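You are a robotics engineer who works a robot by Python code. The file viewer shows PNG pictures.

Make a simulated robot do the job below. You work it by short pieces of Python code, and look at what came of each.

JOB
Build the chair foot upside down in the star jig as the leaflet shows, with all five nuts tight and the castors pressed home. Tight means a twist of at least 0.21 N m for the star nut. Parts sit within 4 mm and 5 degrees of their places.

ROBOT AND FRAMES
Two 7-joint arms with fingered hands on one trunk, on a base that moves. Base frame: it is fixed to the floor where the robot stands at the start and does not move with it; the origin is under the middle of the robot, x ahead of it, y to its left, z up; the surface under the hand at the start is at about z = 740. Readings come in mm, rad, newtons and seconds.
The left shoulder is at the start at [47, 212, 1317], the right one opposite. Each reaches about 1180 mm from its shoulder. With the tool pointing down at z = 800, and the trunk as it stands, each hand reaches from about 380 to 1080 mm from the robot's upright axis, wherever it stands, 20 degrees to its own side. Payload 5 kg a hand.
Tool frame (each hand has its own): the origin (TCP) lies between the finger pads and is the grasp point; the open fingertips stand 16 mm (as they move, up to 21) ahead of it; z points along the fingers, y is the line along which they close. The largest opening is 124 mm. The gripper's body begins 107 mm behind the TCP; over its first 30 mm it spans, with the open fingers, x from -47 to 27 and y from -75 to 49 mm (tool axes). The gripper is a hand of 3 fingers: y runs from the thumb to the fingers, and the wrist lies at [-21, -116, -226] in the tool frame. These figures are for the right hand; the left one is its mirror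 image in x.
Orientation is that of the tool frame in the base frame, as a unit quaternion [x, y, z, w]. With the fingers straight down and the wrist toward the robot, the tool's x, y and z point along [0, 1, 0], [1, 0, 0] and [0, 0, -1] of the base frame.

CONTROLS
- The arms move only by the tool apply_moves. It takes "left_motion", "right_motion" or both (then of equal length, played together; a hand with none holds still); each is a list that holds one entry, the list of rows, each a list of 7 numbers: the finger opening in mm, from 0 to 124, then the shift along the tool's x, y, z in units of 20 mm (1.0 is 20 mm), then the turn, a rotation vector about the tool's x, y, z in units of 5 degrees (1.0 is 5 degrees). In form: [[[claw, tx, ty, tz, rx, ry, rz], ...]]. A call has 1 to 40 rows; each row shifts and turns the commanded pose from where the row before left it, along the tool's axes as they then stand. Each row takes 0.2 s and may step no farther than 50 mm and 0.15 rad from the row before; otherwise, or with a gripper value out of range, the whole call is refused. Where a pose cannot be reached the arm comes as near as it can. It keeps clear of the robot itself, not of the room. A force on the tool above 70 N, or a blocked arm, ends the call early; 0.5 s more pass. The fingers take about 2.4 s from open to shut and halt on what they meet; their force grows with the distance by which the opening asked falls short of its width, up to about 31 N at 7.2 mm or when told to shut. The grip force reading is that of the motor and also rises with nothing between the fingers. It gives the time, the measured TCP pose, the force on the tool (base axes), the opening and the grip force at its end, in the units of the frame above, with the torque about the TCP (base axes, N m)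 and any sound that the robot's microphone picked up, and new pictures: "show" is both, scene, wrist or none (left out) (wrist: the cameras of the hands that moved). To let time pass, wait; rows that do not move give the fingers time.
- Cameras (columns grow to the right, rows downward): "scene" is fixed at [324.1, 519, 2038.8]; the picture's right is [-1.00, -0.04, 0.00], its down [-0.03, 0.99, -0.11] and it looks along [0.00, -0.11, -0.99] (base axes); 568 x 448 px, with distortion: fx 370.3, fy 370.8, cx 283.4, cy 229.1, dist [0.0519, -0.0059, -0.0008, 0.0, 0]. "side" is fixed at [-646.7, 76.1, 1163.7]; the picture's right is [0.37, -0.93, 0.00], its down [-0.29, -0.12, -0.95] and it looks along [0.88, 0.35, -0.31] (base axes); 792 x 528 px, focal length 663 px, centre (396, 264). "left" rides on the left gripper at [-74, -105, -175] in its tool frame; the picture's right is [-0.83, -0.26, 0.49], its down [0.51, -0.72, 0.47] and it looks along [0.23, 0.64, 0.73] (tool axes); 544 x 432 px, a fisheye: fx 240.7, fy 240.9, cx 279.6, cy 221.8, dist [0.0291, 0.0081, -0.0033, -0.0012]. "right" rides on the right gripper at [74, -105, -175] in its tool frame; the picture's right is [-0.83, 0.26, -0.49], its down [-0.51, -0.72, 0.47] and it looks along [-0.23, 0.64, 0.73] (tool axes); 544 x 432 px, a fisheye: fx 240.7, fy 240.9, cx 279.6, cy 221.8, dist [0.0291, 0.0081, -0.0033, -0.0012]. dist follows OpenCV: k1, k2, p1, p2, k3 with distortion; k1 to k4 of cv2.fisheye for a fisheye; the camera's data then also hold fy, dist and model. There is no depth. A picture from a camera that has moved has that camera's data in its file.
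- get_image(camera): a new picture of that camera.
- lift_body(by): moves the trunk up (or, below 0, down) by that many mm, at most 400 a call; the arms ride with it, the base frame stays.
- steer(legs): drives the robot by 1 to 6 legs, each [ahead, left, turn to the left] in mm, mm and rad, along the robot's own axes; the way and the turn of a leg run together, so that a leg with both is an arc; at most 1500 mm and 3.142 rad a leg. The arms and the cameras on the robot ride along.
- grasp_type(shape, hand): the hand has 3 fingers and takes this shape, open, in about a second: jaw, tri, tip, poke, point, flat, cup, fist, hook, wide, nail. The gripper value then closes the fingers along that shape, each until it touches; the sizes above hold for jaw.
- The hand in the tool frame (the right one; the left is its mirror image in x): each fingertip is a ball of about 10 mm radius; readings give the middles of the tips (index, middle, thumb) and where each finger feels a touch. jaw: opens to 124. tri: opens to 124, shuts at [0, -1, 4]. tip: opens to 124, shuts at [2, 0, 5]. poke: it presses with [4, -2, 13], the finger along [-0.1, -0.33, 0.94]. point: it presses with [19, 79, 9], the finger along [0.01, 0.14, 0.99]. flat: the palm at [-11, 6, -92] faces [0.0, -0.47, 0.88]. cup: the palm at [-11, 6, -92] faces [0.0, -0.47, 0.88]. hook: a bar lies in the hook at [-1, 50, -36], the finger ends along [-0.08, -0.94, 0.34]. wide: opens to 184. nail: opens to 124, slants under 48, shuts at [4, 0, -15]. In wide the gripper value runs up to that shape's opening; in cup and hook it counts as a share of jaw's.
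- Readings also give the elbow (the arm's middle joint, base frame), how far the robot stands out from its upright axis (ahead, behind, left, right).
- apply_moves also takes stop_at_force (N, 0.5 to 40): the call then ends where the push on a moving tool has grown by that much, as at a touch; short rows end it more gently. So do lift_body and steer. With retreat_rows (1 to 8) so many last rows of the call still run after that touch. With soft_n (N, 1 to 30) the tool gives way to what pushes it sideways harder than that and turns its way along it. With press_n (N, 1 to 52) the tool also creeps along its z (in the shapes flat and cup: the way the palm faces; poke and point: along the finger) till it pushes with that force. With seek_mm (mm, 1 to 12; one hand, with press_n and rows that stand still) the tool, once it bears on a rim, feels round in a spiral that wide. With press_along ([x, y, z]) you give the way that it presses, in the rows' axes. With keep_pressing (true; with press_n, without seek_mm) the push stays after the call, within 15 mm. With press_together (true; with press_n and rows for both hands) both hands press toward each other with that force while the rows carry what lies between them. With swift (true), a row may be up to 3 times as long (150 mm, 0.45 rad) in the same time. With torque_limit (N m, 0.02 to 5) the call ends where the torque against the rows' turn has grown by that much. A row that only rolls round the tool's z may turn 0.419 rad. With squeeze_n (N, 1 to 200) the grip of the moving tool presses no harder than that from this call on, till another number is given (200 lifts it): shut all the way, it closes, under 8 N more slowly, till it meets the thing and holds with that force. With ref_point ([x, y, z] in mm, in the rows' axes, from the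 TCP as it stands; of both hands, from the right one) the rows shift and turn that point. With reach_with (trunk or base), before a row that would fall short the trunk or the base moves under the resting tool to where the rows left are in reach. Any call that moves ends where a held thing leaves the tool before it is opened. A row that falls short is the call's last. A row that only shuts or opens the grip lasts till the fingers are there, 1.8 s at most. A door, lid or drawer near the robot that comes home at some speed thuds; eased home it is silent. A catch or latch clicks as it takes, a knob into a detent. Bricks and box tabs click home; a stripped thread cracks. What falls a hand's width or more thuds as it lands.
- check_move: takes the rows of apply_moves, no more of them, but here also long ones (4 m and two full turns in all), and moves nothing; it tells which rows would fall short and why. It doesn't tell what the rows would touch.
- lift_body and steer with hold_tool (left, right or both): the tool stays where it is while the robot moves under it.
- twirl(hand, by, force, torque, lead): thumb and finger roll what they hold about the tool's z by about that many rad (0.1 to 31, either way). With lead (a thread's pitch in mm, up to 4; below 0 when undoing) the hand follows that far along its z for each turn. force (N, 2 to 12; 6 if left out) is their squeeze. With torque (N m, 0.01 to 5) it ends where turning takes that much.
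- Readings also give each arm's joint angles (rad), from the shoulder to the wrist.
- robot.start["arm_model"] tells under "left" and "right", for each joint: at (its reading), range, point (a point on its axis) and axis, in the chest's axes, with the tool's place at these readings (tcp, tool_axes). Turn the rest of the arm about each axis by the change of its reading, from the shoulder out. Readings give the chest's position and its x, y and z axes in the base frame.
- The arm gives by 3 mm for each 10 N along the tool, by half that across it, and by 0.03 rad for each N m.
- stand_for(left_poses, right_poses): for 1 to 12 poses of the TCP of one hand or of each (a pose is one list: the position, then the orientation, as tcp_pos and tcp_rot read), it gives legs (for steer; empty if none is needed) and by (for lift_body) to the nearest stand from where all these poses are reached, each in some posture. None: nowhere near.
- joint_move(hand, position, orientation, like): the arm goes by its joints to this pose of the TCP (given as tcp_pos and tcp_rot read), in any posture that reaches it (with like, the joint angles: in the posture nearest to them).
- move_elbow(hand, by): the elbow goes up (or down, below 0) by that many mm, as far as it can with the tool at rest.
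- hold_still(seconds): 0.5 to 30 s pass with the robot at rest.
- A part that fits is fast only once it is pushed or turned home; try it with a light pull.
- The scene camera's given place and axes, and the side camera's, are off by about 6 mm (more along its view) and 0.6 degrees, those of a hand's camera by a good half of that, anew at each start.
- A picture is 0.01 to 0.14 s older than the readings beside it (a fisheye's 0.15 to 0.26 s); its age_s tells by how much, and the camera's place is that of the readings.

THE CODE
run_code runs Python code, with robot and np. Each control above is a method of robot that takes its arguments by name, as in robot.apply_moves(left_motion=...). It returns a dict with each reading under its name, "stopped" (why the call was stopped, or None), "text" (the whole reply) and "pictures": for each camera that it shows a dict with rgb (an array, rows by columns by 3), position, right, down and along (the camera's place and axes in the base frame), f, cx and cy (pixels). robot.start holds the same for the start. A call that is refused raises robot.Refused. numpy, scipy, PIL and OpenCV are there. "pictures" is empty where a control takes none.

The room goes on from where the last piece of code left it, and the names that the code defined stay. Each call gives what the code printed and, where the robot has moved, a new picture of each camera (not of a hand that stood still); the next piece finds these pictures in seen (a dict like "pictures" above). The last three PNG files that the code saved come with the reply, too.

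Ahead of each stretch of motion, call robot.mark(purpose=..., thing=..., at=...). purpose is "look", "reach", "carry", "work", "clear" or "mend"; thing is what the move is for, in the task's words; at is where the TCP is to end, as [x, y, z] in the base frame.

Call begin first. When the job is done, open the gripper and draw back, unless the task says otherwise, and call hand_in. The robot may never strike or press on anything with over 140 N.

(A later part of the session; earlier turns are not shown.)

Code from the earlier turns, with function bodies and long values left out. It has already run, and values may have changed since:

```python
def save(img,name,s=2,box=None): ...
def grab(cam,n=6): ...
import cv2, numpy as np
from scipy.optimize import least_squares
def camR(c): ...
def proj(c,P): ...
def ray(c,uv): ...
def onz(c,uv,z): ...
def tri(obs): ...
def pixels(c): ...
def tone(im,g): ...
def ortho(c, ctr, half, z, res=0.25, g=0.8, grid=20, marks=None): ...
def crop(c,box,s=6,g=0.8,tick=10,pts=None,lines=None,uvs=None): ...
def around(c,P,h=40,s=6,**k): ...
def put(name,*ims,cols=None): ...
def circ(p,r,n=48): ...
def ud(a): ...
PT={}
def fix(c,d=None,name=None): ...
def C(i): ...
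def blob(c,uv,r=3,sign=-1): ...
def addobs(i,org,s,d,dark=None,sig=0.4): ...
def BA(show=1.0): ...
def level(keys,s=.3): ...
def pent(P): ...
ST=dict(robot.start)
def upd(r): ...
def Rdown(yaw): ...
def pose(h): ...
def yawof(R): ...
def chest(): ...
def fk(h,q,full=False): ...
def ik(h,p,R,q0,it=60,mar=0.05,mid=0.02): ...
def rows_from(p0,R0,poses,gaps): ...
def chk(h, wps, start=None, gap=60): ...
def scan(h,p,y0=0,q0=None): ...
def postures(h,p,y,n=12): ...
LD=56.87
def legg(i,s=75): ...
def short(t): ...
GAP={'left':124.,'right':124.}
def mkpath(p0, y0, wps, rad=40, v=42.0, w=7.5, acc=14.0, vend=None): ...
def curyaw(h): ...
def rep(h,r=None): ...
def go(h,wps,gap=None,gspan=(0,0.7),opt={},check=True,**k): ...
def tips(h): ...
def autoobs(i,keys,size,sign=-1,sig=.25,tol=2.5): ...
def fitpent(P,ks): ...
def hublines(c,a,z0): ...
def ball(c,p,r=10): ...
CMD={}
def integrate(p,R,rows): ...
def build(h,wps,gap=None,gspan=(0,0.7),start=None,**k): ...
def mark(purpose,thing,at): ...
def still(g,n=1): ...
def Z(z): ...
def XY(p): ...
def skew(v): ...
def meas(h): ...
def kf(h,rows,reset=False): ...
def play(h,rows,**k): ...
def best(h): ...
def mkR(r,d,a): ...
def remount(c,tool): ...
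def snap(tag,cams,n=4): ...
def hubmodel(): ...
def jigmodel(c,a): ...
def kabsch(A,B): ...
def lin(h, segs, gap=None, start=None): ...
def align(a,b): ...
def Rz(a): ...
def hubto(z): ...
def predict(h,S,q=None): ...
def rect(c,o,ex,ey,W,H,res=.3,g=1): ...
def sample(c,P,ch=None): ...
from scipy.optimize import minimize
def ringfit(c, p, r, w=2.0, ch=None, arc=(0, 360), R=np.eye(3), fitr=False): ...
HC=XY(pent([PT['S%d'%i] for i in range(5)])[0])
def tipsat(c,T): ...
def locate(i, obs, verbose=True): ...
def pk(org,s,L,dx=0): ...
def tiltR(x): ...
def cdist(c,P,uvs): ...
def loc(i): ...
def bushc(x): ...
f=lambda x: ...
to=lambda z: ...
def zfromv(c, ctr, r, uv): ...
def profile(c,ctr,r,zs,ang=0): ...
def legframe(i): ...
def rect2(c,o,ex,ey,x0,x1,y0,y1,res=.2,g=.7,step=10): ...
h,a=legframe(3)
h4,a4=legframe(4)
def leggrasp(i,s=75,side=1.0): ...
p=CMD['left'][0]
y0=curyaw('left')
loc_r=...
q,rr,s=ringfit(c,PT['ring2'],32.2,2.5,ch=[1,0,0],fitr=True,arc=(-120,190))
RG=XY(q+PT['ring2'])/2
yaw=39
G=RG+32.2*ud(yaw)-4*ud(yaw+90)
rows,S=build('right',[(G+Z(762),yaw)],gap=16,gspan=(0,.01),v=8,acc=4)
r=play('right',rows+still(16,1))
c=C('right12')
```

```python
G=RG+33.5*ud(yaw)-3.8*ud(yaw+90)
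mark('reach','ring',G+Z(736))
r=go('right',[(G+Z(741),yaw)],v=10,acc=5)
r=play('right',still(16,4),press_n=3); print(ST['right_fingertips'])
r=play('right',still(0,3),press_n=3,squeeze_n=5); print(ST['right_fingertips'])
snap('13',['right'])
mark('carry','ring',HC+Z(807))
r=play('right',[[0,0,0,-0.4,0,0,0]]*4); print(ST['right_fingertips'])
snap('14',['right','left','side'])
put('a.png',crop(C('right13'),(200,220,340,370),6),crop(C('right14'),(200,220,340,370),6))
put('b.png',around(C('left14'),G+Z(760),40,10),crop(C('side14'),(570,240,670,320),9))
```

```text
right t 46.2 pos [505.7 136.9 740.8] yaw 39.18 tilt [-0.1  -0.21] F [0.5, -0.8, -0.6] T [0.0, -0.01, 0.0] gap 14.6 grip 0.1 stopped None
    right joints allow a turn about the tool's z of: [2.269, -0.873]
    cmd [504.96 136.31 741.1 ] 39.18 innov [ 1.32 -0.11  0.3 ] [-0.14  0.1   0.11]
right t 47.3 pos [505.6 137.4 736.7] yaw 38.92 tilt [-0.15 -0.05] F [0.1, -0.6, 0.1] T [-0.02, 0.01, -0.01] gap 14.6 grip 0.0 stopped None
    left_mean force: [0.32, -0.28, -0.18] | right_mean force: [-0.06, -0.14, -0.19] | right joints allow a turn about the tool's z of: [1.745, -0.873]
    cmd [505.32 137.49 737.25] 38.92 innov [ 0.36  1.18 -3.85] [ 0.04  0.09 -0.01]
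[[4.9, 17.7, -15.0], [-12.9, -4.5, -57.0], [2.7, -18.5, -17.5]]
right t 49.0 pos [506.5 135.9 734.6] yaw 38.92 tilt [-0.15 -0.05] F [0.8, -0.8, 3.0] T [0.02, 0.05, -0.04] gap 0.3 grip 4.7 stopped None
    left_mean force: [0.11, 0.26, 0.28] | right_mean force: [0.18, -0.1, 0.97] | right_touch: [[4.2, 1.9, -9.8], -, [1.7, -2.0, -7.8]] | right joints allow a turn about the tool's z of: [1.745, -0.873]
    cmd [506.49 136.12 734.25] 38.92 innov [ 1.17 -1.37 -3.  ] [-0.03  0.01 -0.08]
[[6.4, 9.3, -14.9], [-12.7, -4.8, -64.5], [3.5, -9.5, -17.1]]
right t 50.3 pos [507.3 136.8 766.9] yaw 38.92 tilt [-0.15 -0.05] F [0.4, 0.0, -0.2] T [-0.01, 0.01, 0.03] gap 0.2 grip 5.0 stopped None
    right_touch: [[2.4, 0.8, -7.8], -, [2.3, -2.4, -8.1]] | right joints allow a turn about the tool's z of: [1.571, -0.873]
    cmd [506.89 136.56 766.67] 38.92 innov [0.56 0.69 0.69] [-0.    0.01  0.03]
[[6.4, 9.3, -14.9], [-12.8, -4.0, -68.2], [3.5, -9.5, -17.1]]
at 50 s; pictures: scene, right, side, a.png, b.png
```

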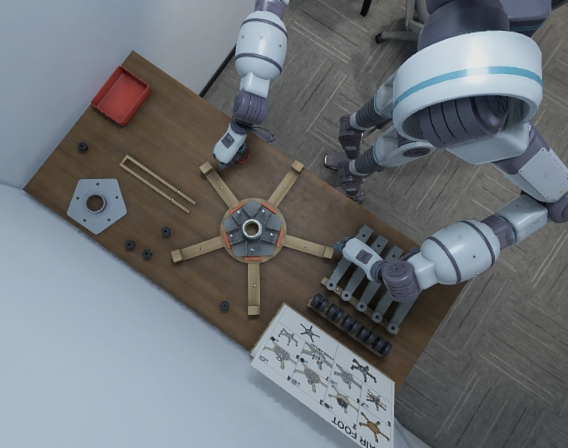

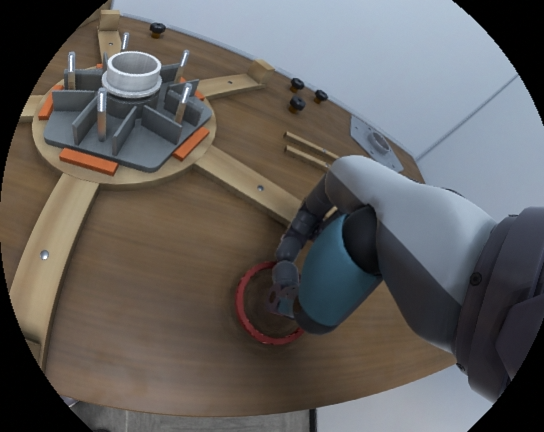

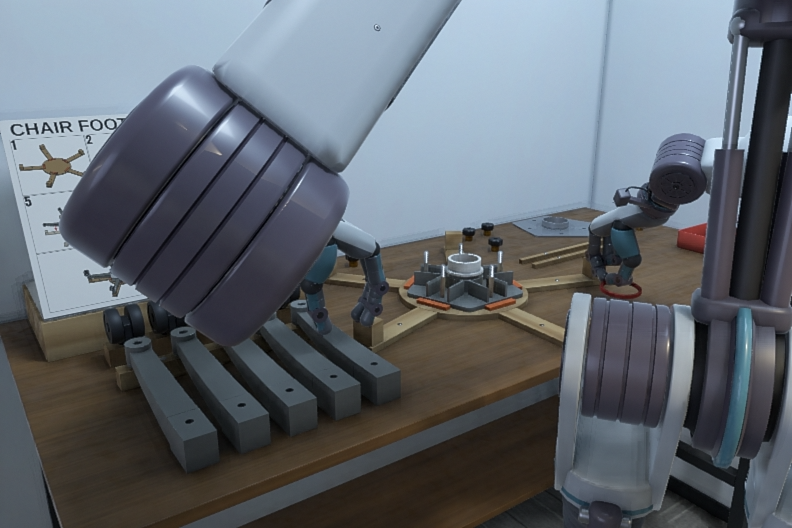

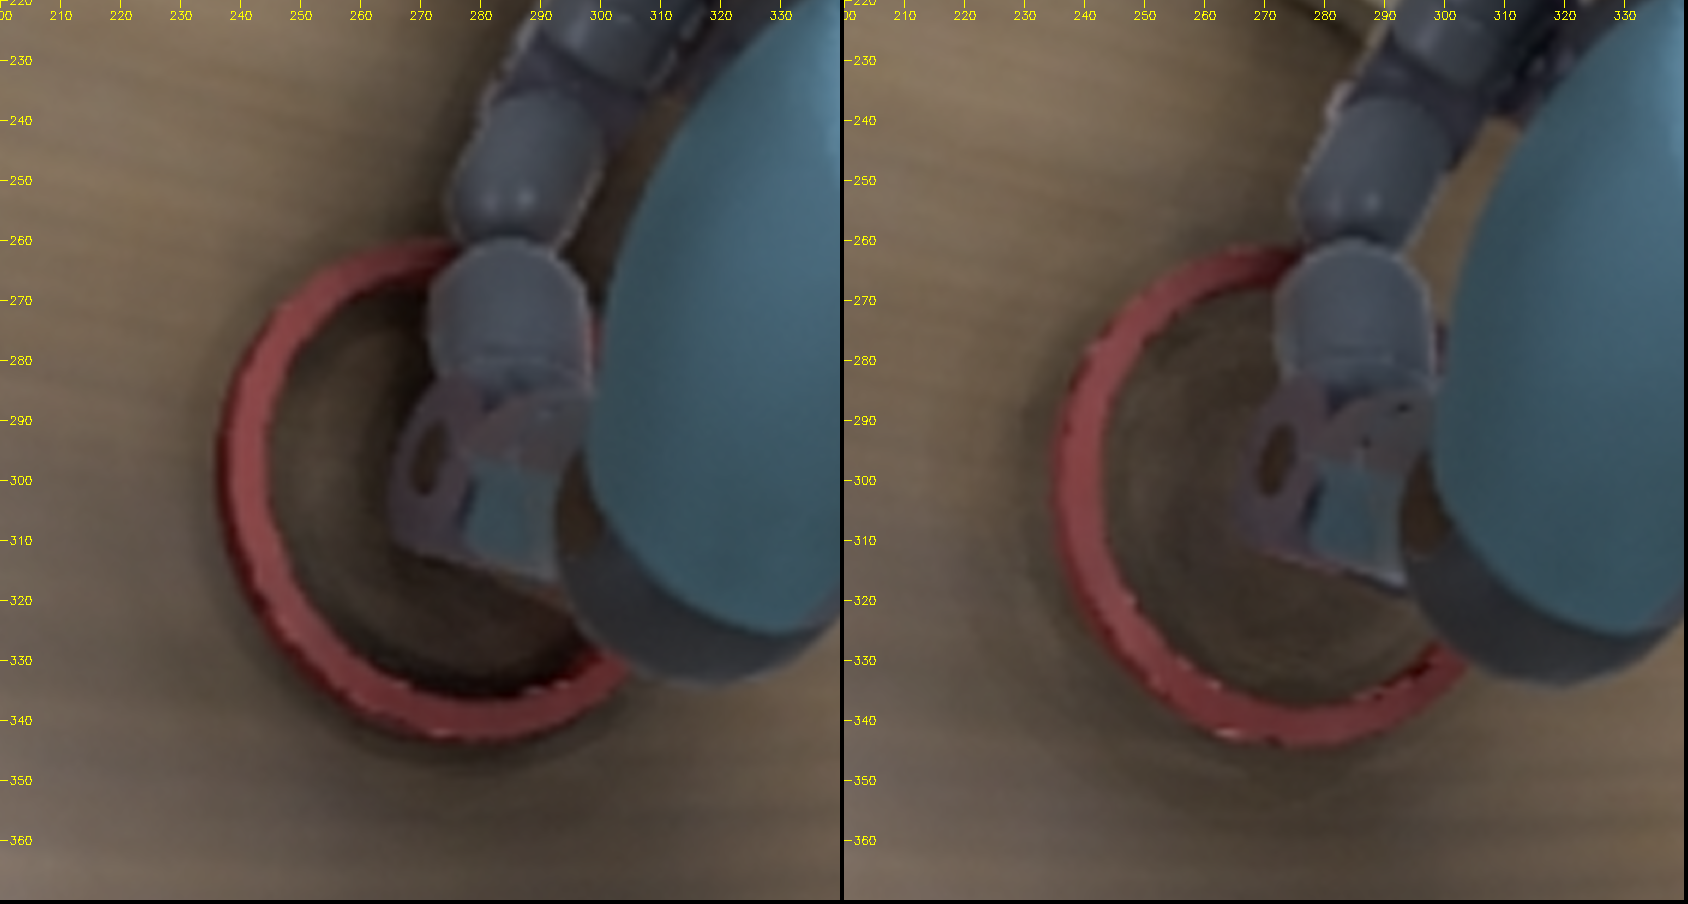

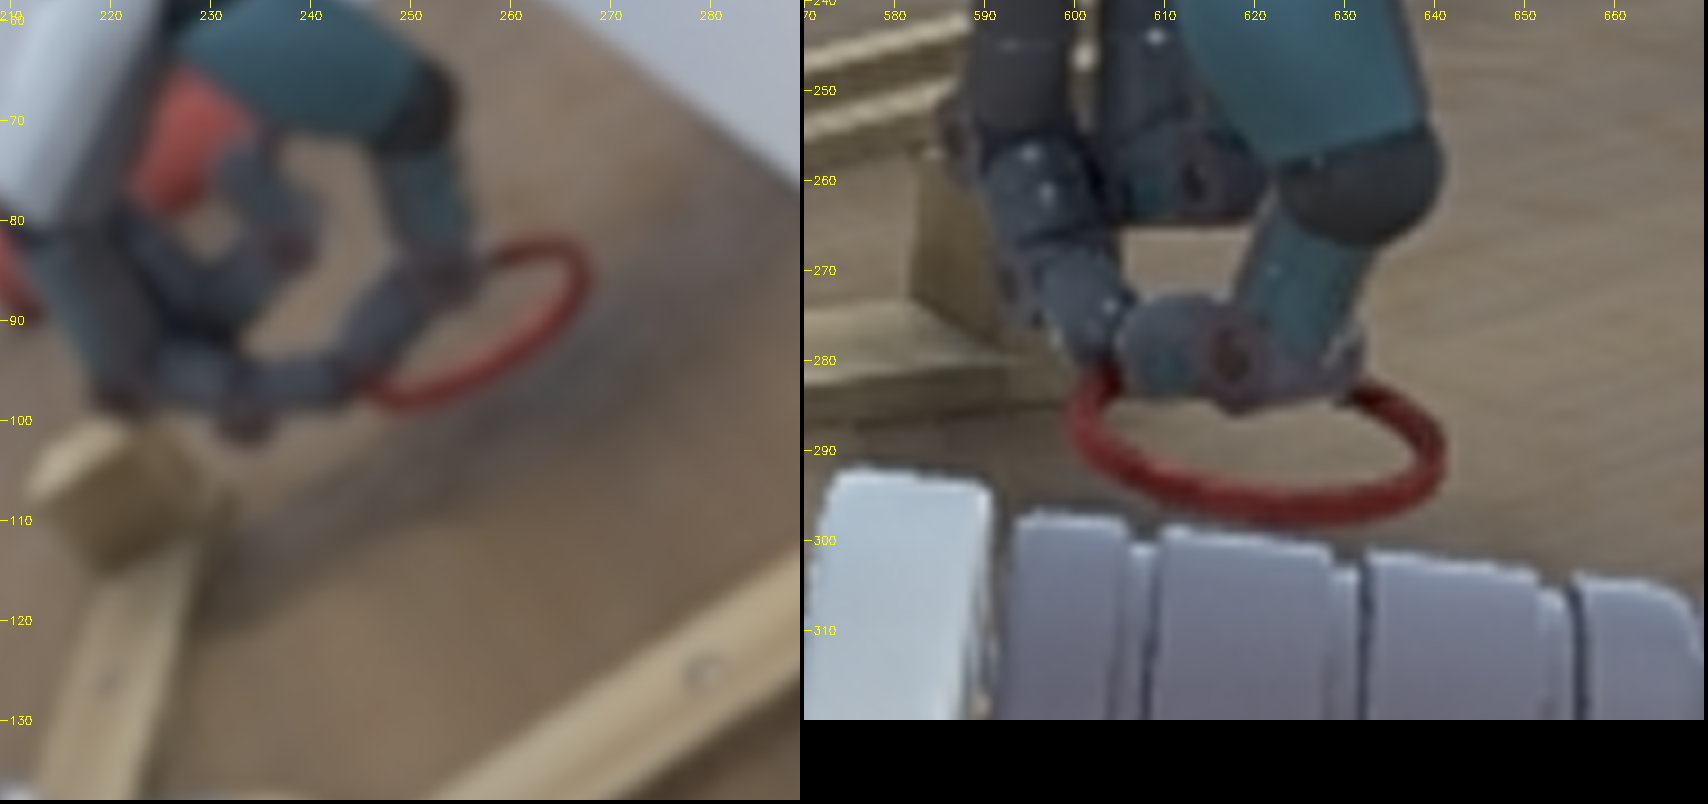

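```python
p=CMD['right'][0]; yaw=57.7
T=HC-Rdown(yaw)@[3.8,-32.5,0]
mark('carry','ring',T+Z(806))
r=go('right',[(XY(p)+Z(840),39),(T+Z(840),yaw),(T+Z(815),yaw)],v=30,acc=8,rad=[40,15])
print(ST['right_fingertips'])
snap('15',['right','side','scene'])
put('a.png',crop(C('right15'),(160,200,380,420),6),)
put('b.png',crop(C('side15'),(415,215,515,295),12))
```

```text
right t 53.9 pos [449.  405.5 813. ] yaw 57.70 tilt [0.03 0.11] F [-0.3, -0.6, 0.0] T [-0.02, -0.01, 0.0] gap 0.2 grip 4.6 stopped None
    right_touch: [[1.6, 0.3, -8.1], -, [1.9, -1.8, -8.2]] | right joints allow a turn about the tool's z of: [1.571, -1.745]
    cmd [449.35 404.76 814.18] 57.70 innov [-2.01  0.25 -1.97] [0.04 0.02 0.04]
[[6.4, 9.3, -14.9], [-12.8, -4.0, -68.2], [3.5, -9.5, -17.1]]
at 54 s; pictures: scene, right, side, a.png, b.png
```

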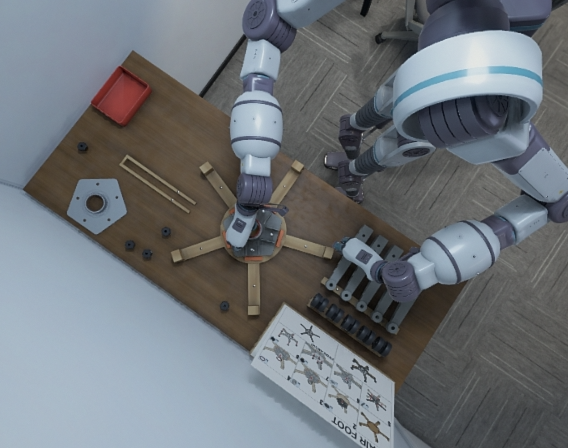

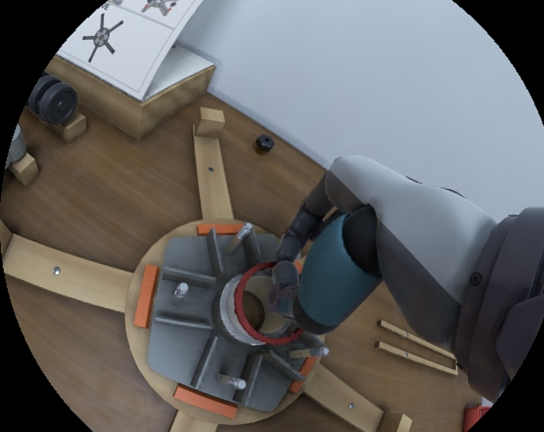

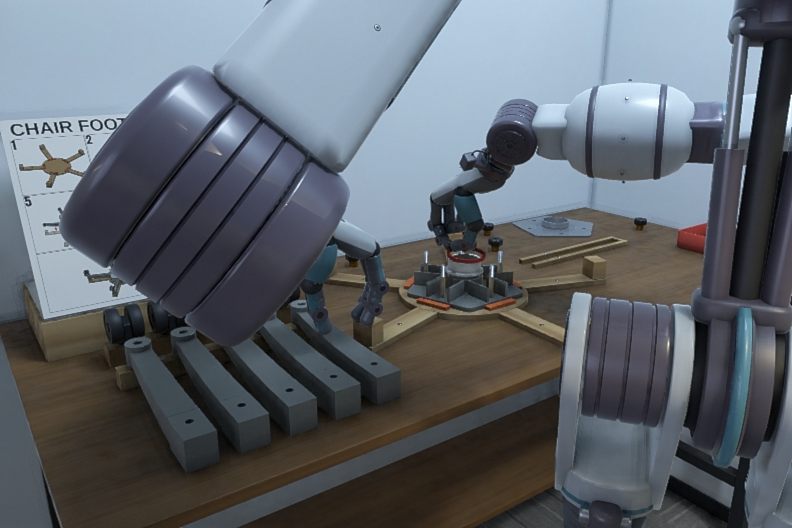

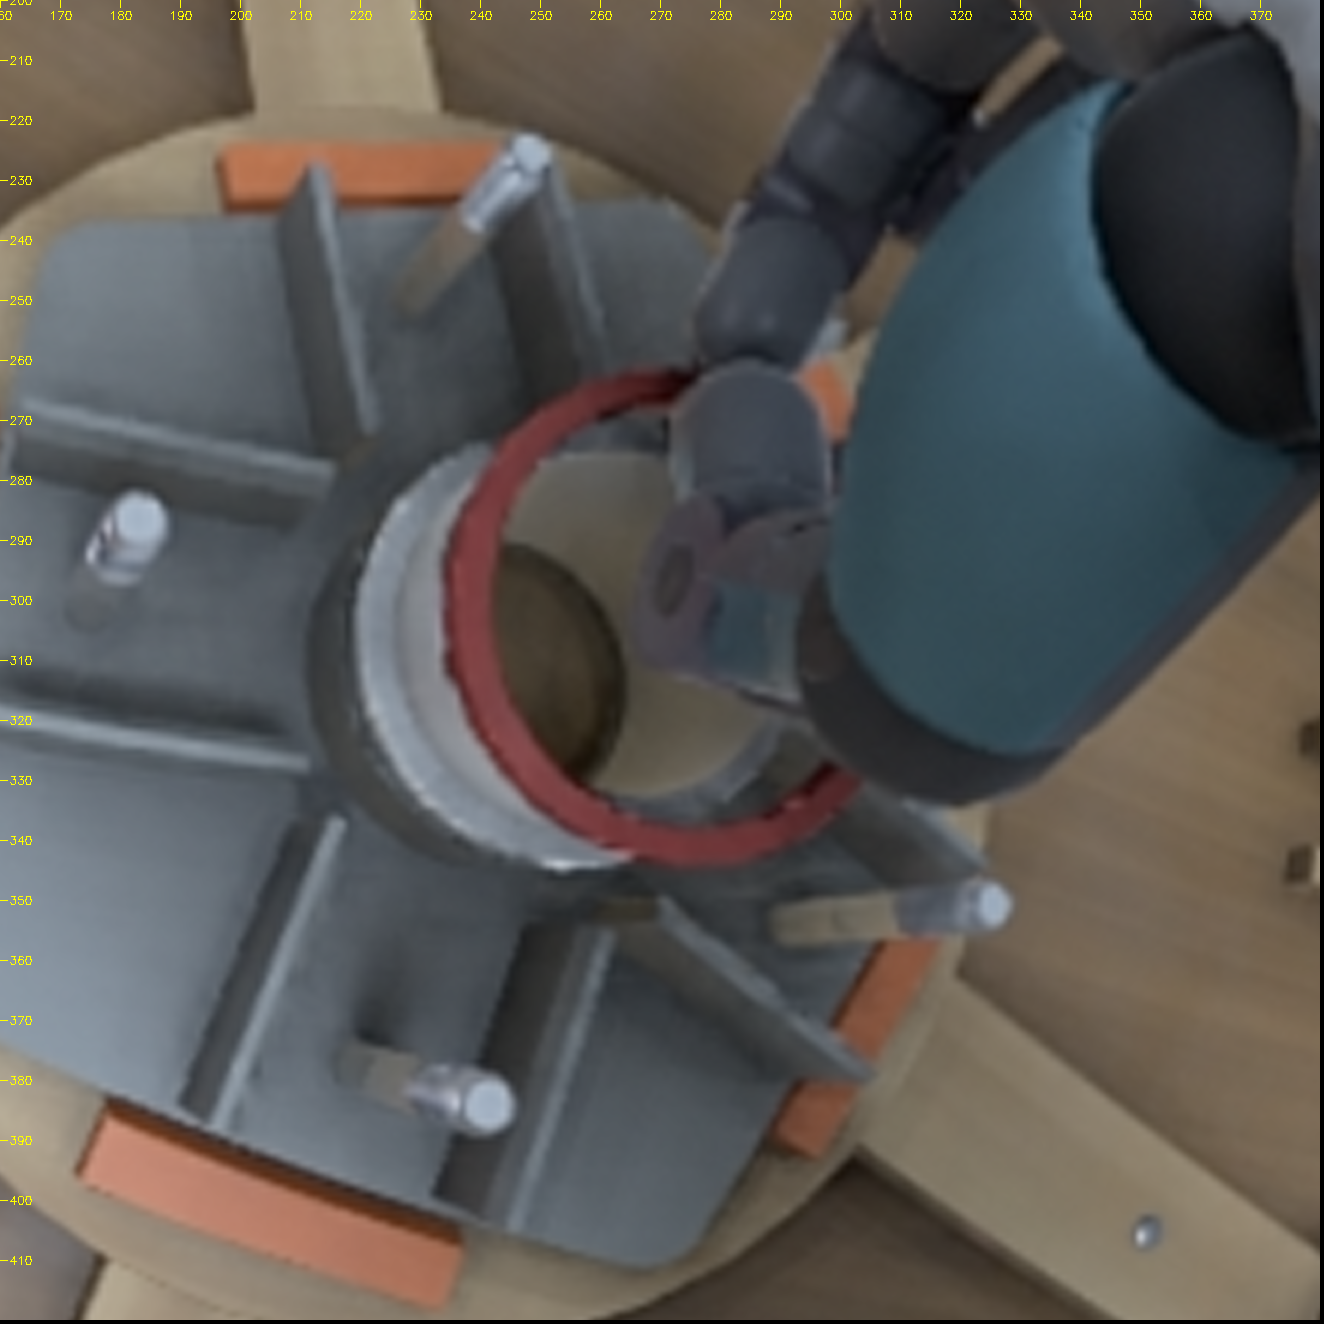

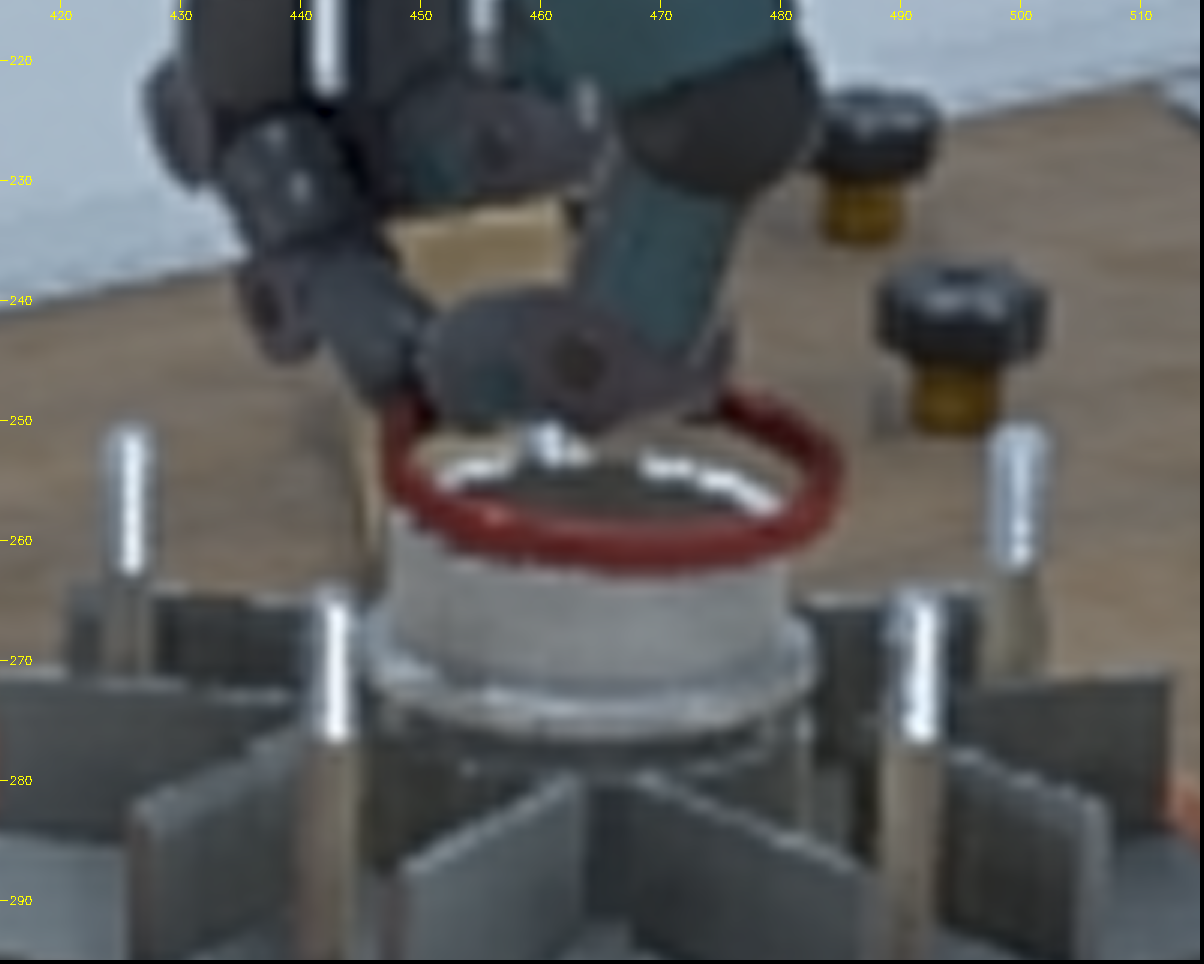

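```python
from scipy.ndimage import map_coordinates
def studs_in(i,r=3.5,keys=None):
    c=C(i); ob=[]
    for k in keys: 
        uv=proj(c,PT[k]); ob.append((k,uv))
    return ob
cr=locate('right15',list(zip(['S0','S4','S3','S2','J2'],pk((160,200),6,[(529,154),(141,517),(488,1105),(991,903),(1146,1231)]))))
cs=C('side15')
def redmid(c,P,hw):
    a=pixels(c); red=np.clip((a[...,0]-(a[...,1]+a[...,2])/2)/(a.mean(2)+15)-.25,0,.3)
    q=proj(c,P); t=np.gradient(q,axis=0); n=np.stack([-t[:,1],t[:,0]],1); n/=np.linalg.norm(n,axis=1)[:,None]
    o=np.arange(-hw,hw+.1,.25); S=q[:,None]+o[None,:,None]*n[:,None]
    v=map_coordinates(red,[S[...,1],S[...,0]],order=1); w=v.sum(1)
    ok=(w>.6*np.percentile(w,75))&(v[:,0]<.05)&(v[:,-1]<.05)
    return (q+n*((v*o).sum(1)/(w+1e-9))[:,None])[ok]
ringc=lambda x: circ(Z(0),x[5],72)@tiltR(x[3:5]).T+x[:3]
x=np.array([429,376,819,0.03,-.03,32.2])
for it in range(4):
    E=[(cr,redmid(cr,ringc(x),8)),(cs,redmid(cs,ringc(x),4.5))]
    s=least_squares(lambda x: np.concatenate([cdist(c,ringc(x),u) for c,u in E]+[[(x[5]-32.2)*10]]),x,x_scale=[1,1,1,.02,.02,1],loss='soft_l1',f_scale=.4); x=s.x
    print(x,np.degrees(x[3:5]),[len(u) for c,u in E],np.sqrt((s.fun**2).mean()))
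xr=x
ob=[]
for c in [loc_r,C('side11'),C('scene11')]:
    q,rr,s=ringfit(c,HC+Z(809.8),26.5,2.3,fitr=True); print(q,rr); ob.append((c,proj(c,q)))
BT=tri(ob)[0]; print(tri(ob))
L=[ringc(xr),circ(BT,24.3),circ(BT,28.8)]
put('a.png',crop(cr,(210,250,320,360),8,lines=L),crop(cs,(435,235,495,285),12,lines=L))
```

```text
right15 shift [ 0.93 -0.99  0.34] [ 0.08  0.09 -0.02] res 0.49
[434.72 377.38 816.92   0.06  -0.06  32.25] [ 3.5  -3.42] [26, 53] 0.3176568387196653
[435.74 377.53 816.54   0.06  -0.05  32.35] [ 3.34 -3.09] [43, 53] 0.3656772327570418
[435.71 377.57 816.58   0.06  -0.06  32.31] [ 3.35 -3.18] [43, 53] 0.3574268373853705
[435.75 377.57 816.52   0.06  -0.05  32.32] [ 3.35 -3.1 ] [43, 53] 0.35943183062004896
[429.42 380.7  809.8 ] 26.956890905958762
[432.4 379.4 809.8] 26.982703516085554
[429.22 378.25 809.8 ] 27.491333963868904
(array([428.94, 378.45, 811.04]), [array([0.1, 0.1]), array([-0. , -0.1]), array([0.1, 0. ])])
at 54 s; pictures: a.png
```

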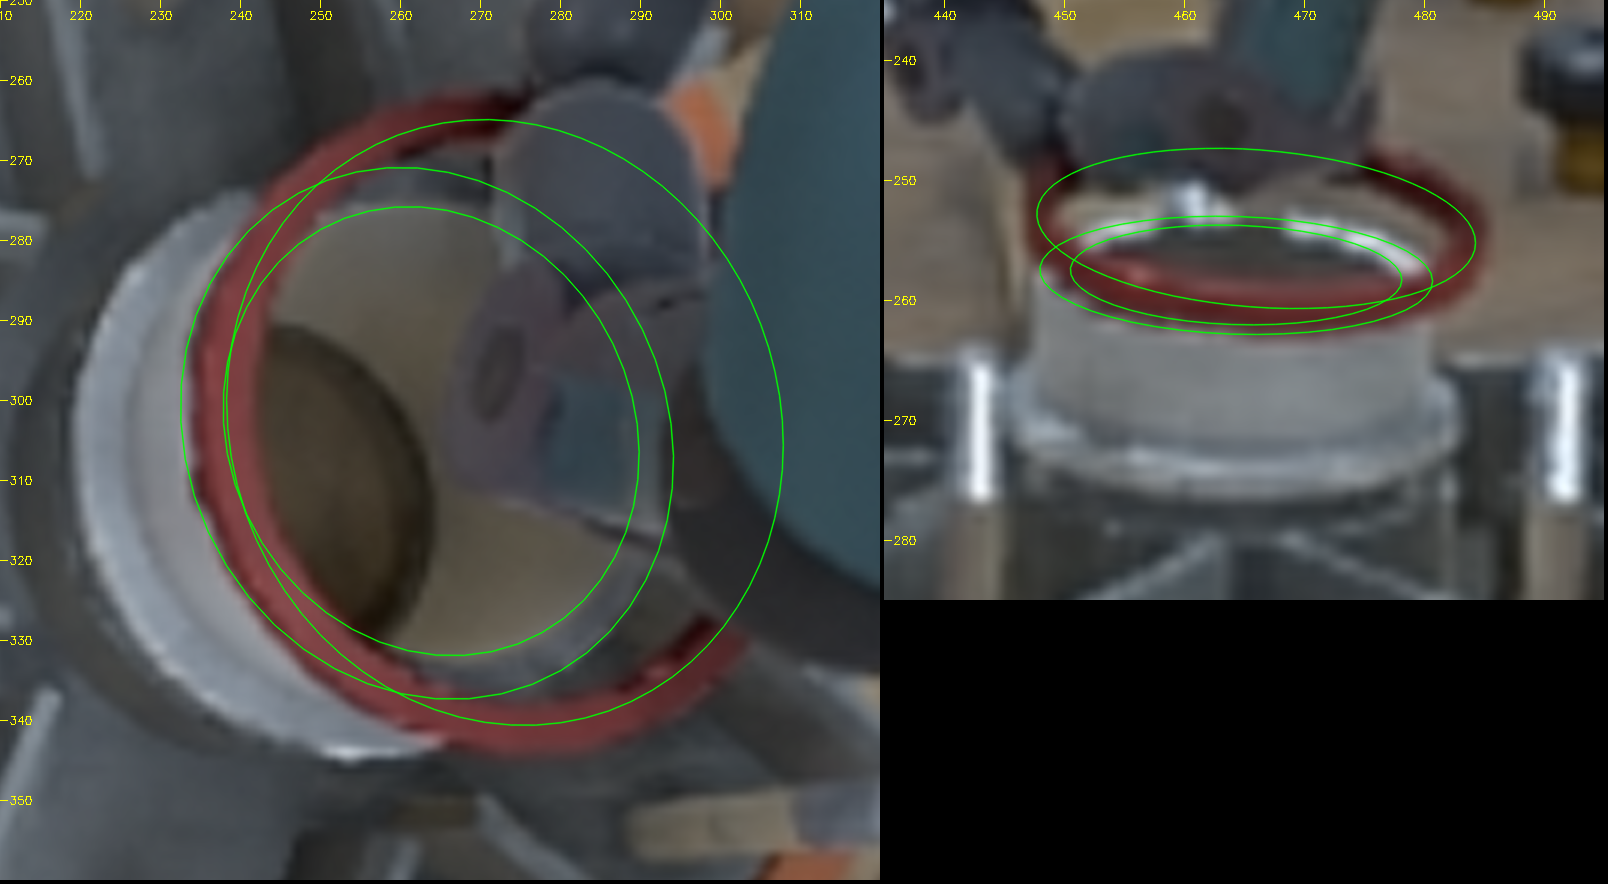

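```python
p,Rt=CMD['right']; d=XY(BT-xr[:3])
mark('carry','ring',p+d-Z(8))
rows=lin('right',[(p+d+Z(.5),Rt,2),(p+d-Z(9.5),Rt,4)])
r=play('right',rows,stop_at_force=2)
snap('16',['right','side'])
put('a.png',crop(C('right16'),(200,240,330,370),7),crop(C('side16'),(435,235,495,285),12))
```

```text
right t 55.8 pos [442.6 405.  807.8] yaw 57.70 tilt [0.03 0.11] F [-0.4, -0.4, 0.0] T [-0.01, 0.0, -0.02] gap 0.7 grip 4.8 stopped stopped in row 6 (right hand): the force on the tool changed by as much as was asked; the commanded pose now lies on the row's line, as far along as the tool got
    right_touch: [[1.7, 2.6, -8.1], -, [1.4, -1.7, -8.5]] | right joints allow a turn about the tool's z of: [1.571, -1.745] | stopped in row 6 (right hand): the force on the tool changed by as much as was asked; the commanded pose now lies on the row's line, as far along as the tool got
    cmd [442.31 405.14 808.03] 57.70 innov [-0.23 -0.49  3.35] [ 0.13  0.02 -0.03]
at 56 s; pictures: scene, right, side, a.png
```

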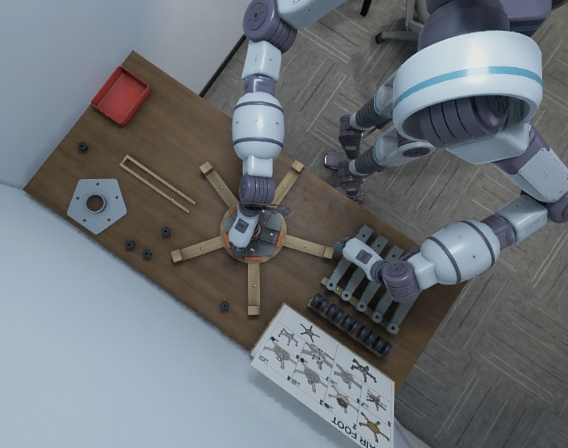

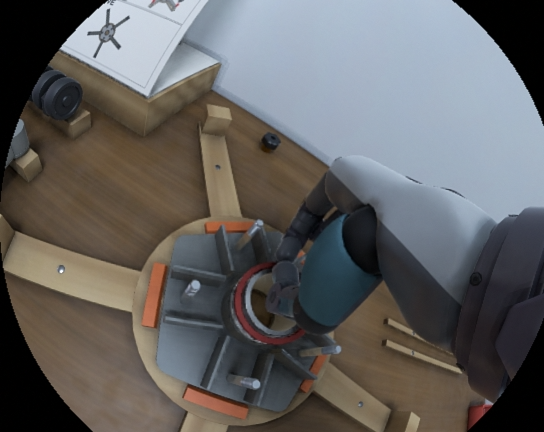

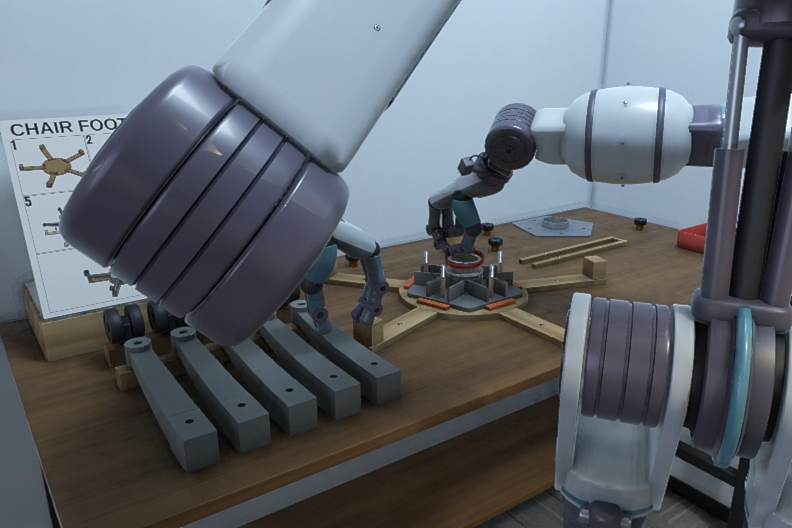

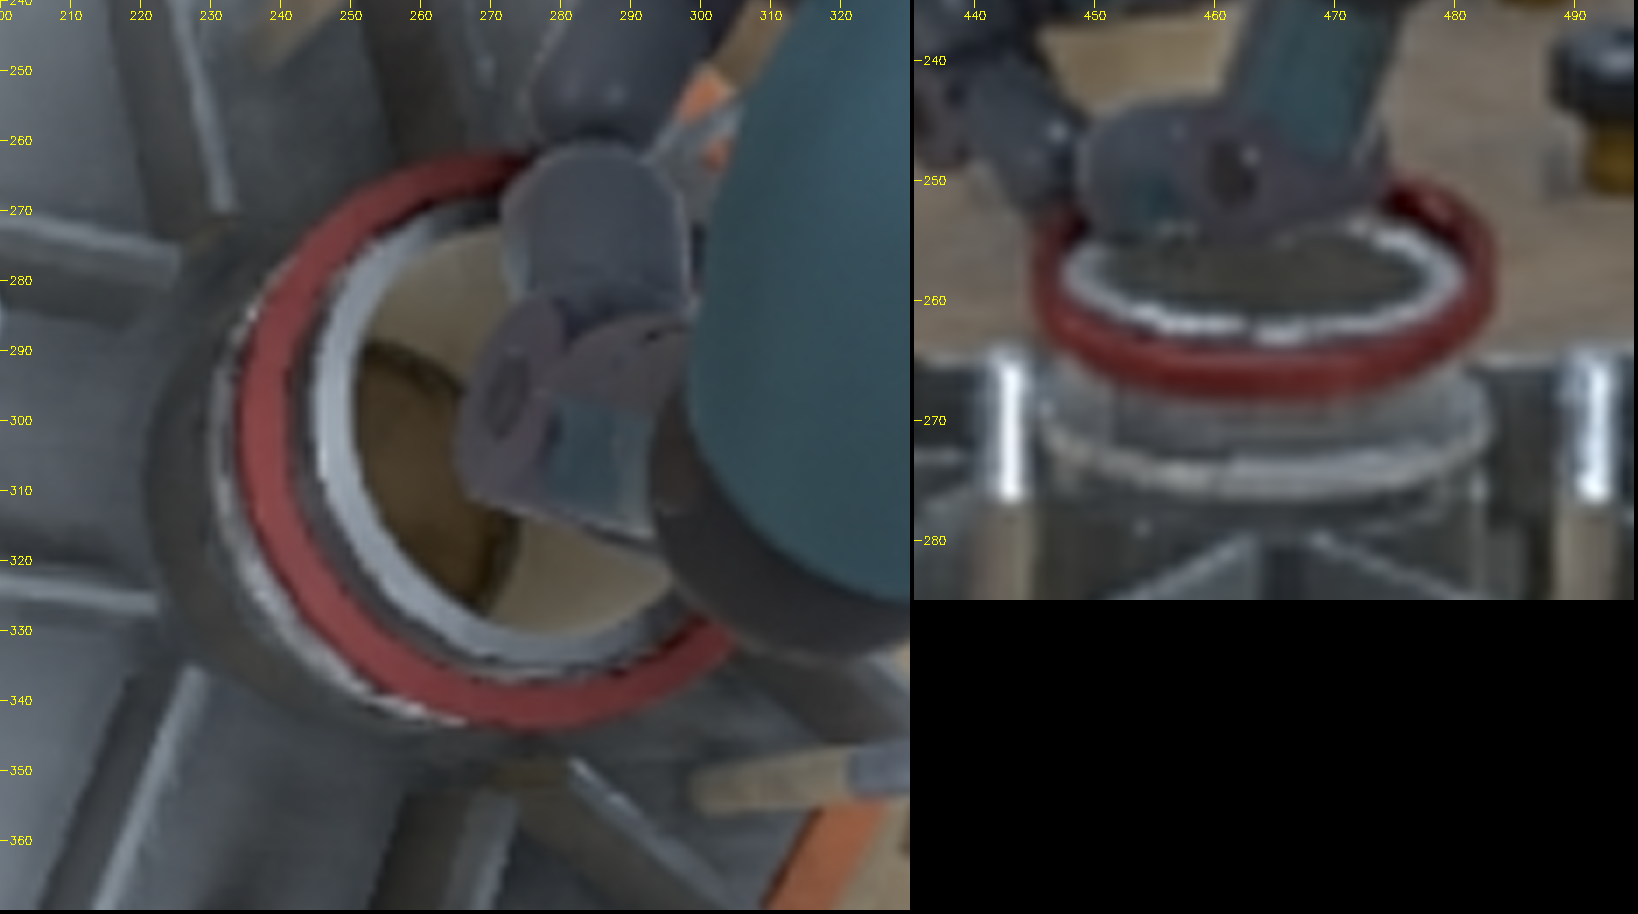

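```python
def studtops(i,ks,hint=None):
    # centre of each stud's top disc, by a small ring search about the predicted place
    c=C(i); out=[]
    for k in ks:
        a=np.linspace(0,2*np.pi,24,endpoint=False); u=np.stack([np.cos(a),np.sin(a),0*a],-1)
        def f(x):
            q=PT[k]+[x[0],x[1],0]; inn=sample(c,np.array([q+r*u for r in(1.,2.,2.7)])); out_=sample(c,q+4.7*u)
            return -(np.mean(np.clip(inn[2]-out_,-10,45))-1.0*inn.std())
        st=min([np.array([i,j]) for i in np.arange(-3,3.1,.5) for j in np.arange(-3,3.1,.5)],key=f)
        s=minimize(f,st,method='Nelder-Mead',options=dict(initial_simplex=st+np.vstack([np.zeros(2),.4*np.eye(2)]),xatol=.02))
        out.append((k,proj(c,PT[k]+[*s.x,0]))); print(k,s.x,round(-s.fun),end='; ')
    print(); return out
cr=locate('right16',studtops('right16',['S0','S4','S3','S2'])); cs=C('side16')
x=xr+[*d[:2],-6.5,0,0,0]
for it in range(4):
    E=[(cr,redmid(cr,ringc(x),8)),(cs,redmid(cs,ringc(x),4.5))]
    s=least_squares(lambda x: np.concatenate([cdist(c,ringc(x),u) for c,u in E]+[[(x[5]-32.2)*10]]),x,x_scale=[1,1,1,.02,.02,1],loss='soft_l1',f_scale=.4); x=s.x
print(x,np.degrees(x[3:5]),[len(u) for c,u in E],np.sqrt((s.fun**2).mean()))
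q,rr,s=ringfit(cr,BT,26.5,2.3,fitr=True,arc=(100,290)); print(q,rr)
print('along pinch',(x[:3]-q)@ud(57.7),'across',(x[:3]-q)@ud(147.7))
```

```text
S0 [1.24 0.7 ] 25; S4 [ 0.63 -0.39] 34; S3 [ 1.1 -1.9] 34; S2 [ 2.61 -1.84] 34; 
right16 shift [-1.28  0.3   2.25] [ 0.02 -0.05  0.05] res 0.41
[427.14 378.07 811.48   0.01  -0.18  32.21] [  0.85 -10.51] [44, 40] 0.13935345037535607
[425.69 378.33 811.04] 25.02844998396388
along pinch 0.5543817183749047 across -1.3558082958929605
at 56 s; pictures: none, as the robot has not moved
```

```python
p,Rt=CMD['right']
mark('carry','ring',p+2.6*ud(25))
rows=lin('right',[(p+2.6*ud(25),Rt,2)])+still(0,1)+still(14,2)
r=play('right',rows)
snap('17',['right','side'])
put('a.png',crop(C('right17'),(200,240,330,370),7),crop(C('side17'),(435,235,495,285),12))
```

```text
right t 57.7 pos [445.2 406.8 806.9] yaw 57.70 tilt [0.03 0.11] F [-0.3, 0.1, -0.9] T [0.0, -0.01, 0.01] gap 13.7 grip 0.1 stopped None
    left_mean force: [-0.22, -0.11, -0.01] | right_mean force: [0.05, -0.19, -0.01] | right joints allow a turn about the tool's z of: [1.571, -1.745]
    cmd [444.94 406.61 807.98] 57.70 innov [ 0.52  0.72 -0.11] [ 0.06 -0.05 -0.  ]
at 58 s; pictures: scene, right, side, a.png
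```

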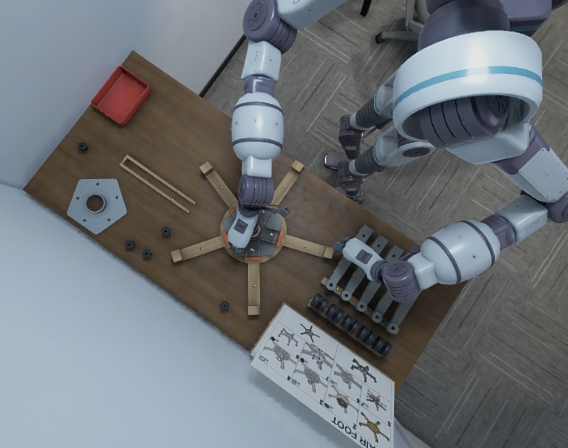

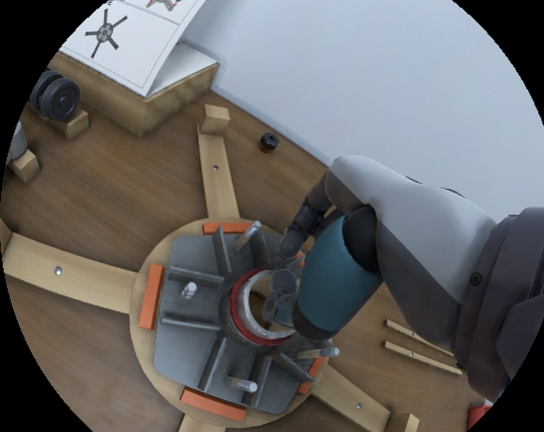

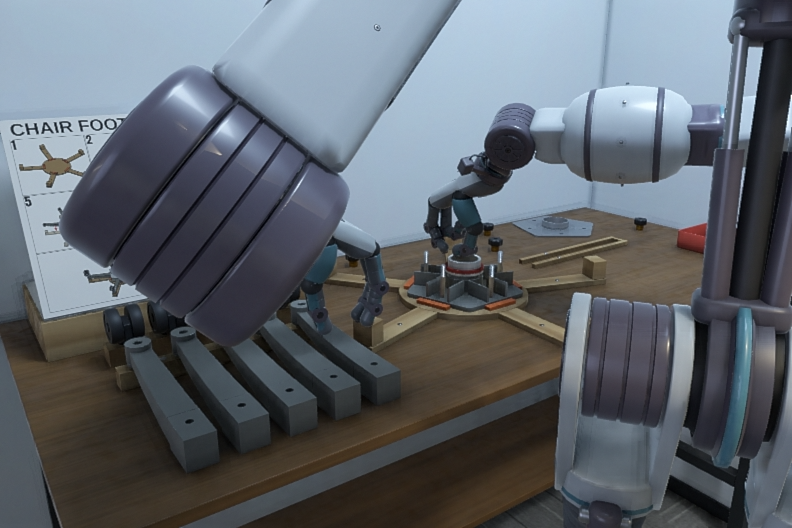

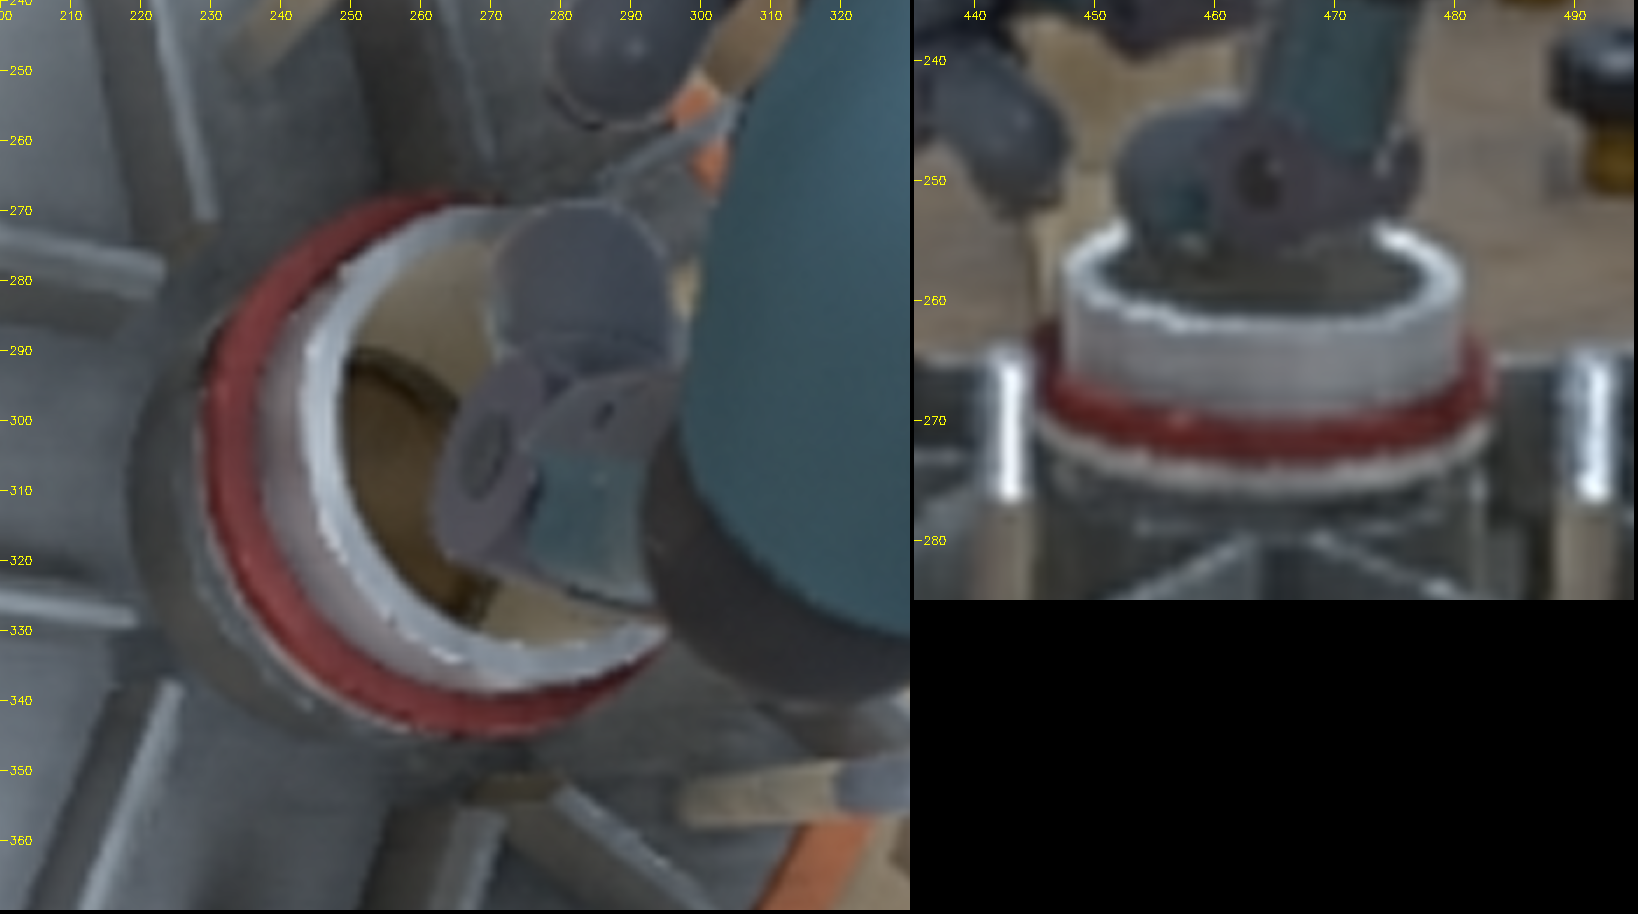

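```python
p=CMD['right'][0]; PK=np.array([720,130,850.])
mark('clear','ring',PK)
r=go('right',[(XY(p)+Z(860),57.7),(PK,57.7)],rad=30)
snap('18',['right','side'])
autoobs('left11',['L0h','L1h','L2h'],9,tol=3); autoobs('left11',['L0c','L1c'],10,tol=3)
put('a.png',crop(C('right18'),(0,0,544,432),3,tick=20))
G,yaw=leggrasp(0)
for th in(93.6,21.7,-50.3,-122.3,165.7):
    d=(th-LD+180)%360-180
    if d>170: d-=360
    q=HC+145*ud(th); print(th,round(yaw+d),short(chk('left',[(G+Z(778),yaw),(G+Z(880),yaw),(q+Z(880),yaw+d),(q+Z(797),yaw+d)])))
```

```text
right t 61.0 pos [719.2 130.5 851.6] yaw 57.70 tilt [-0.05  0.25] F [-0.5, 0.5, -0.5] T [0.0, 0.02, 0.01] gap 13.3 grip 0.0 stopped None
    right joints allow a turn about the tool's z of: [2.967, -1.571]
    cmd [719.93 129.87 850.7 ] 57.70 innov [-0.14 -0.31  1.93] [0.14 0.02 0.01]
L0h [0.4 1.3]; L1h [0.4 1.5]; L2h [-0.3  0.1]; 
L0c [0.6 1.2]; L1c [0.5 1.1]; 
93.6 4 every row is in reach
21.7 -68 every row is in reach
-50.3 -140 every row is in reach
-122.3 -212 every row is in reach
165.7 76 left hand would fall short: row 3, 4, 5 (row 3: joint 4 at its end (1 is at the shoulder); short by 20.0 mm and 0.192 rad; another posture of the arm reaches the last pose; with reach_with the robot looks for a place from which th
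at 61 s; pictures: scene, right, side, a.png
```

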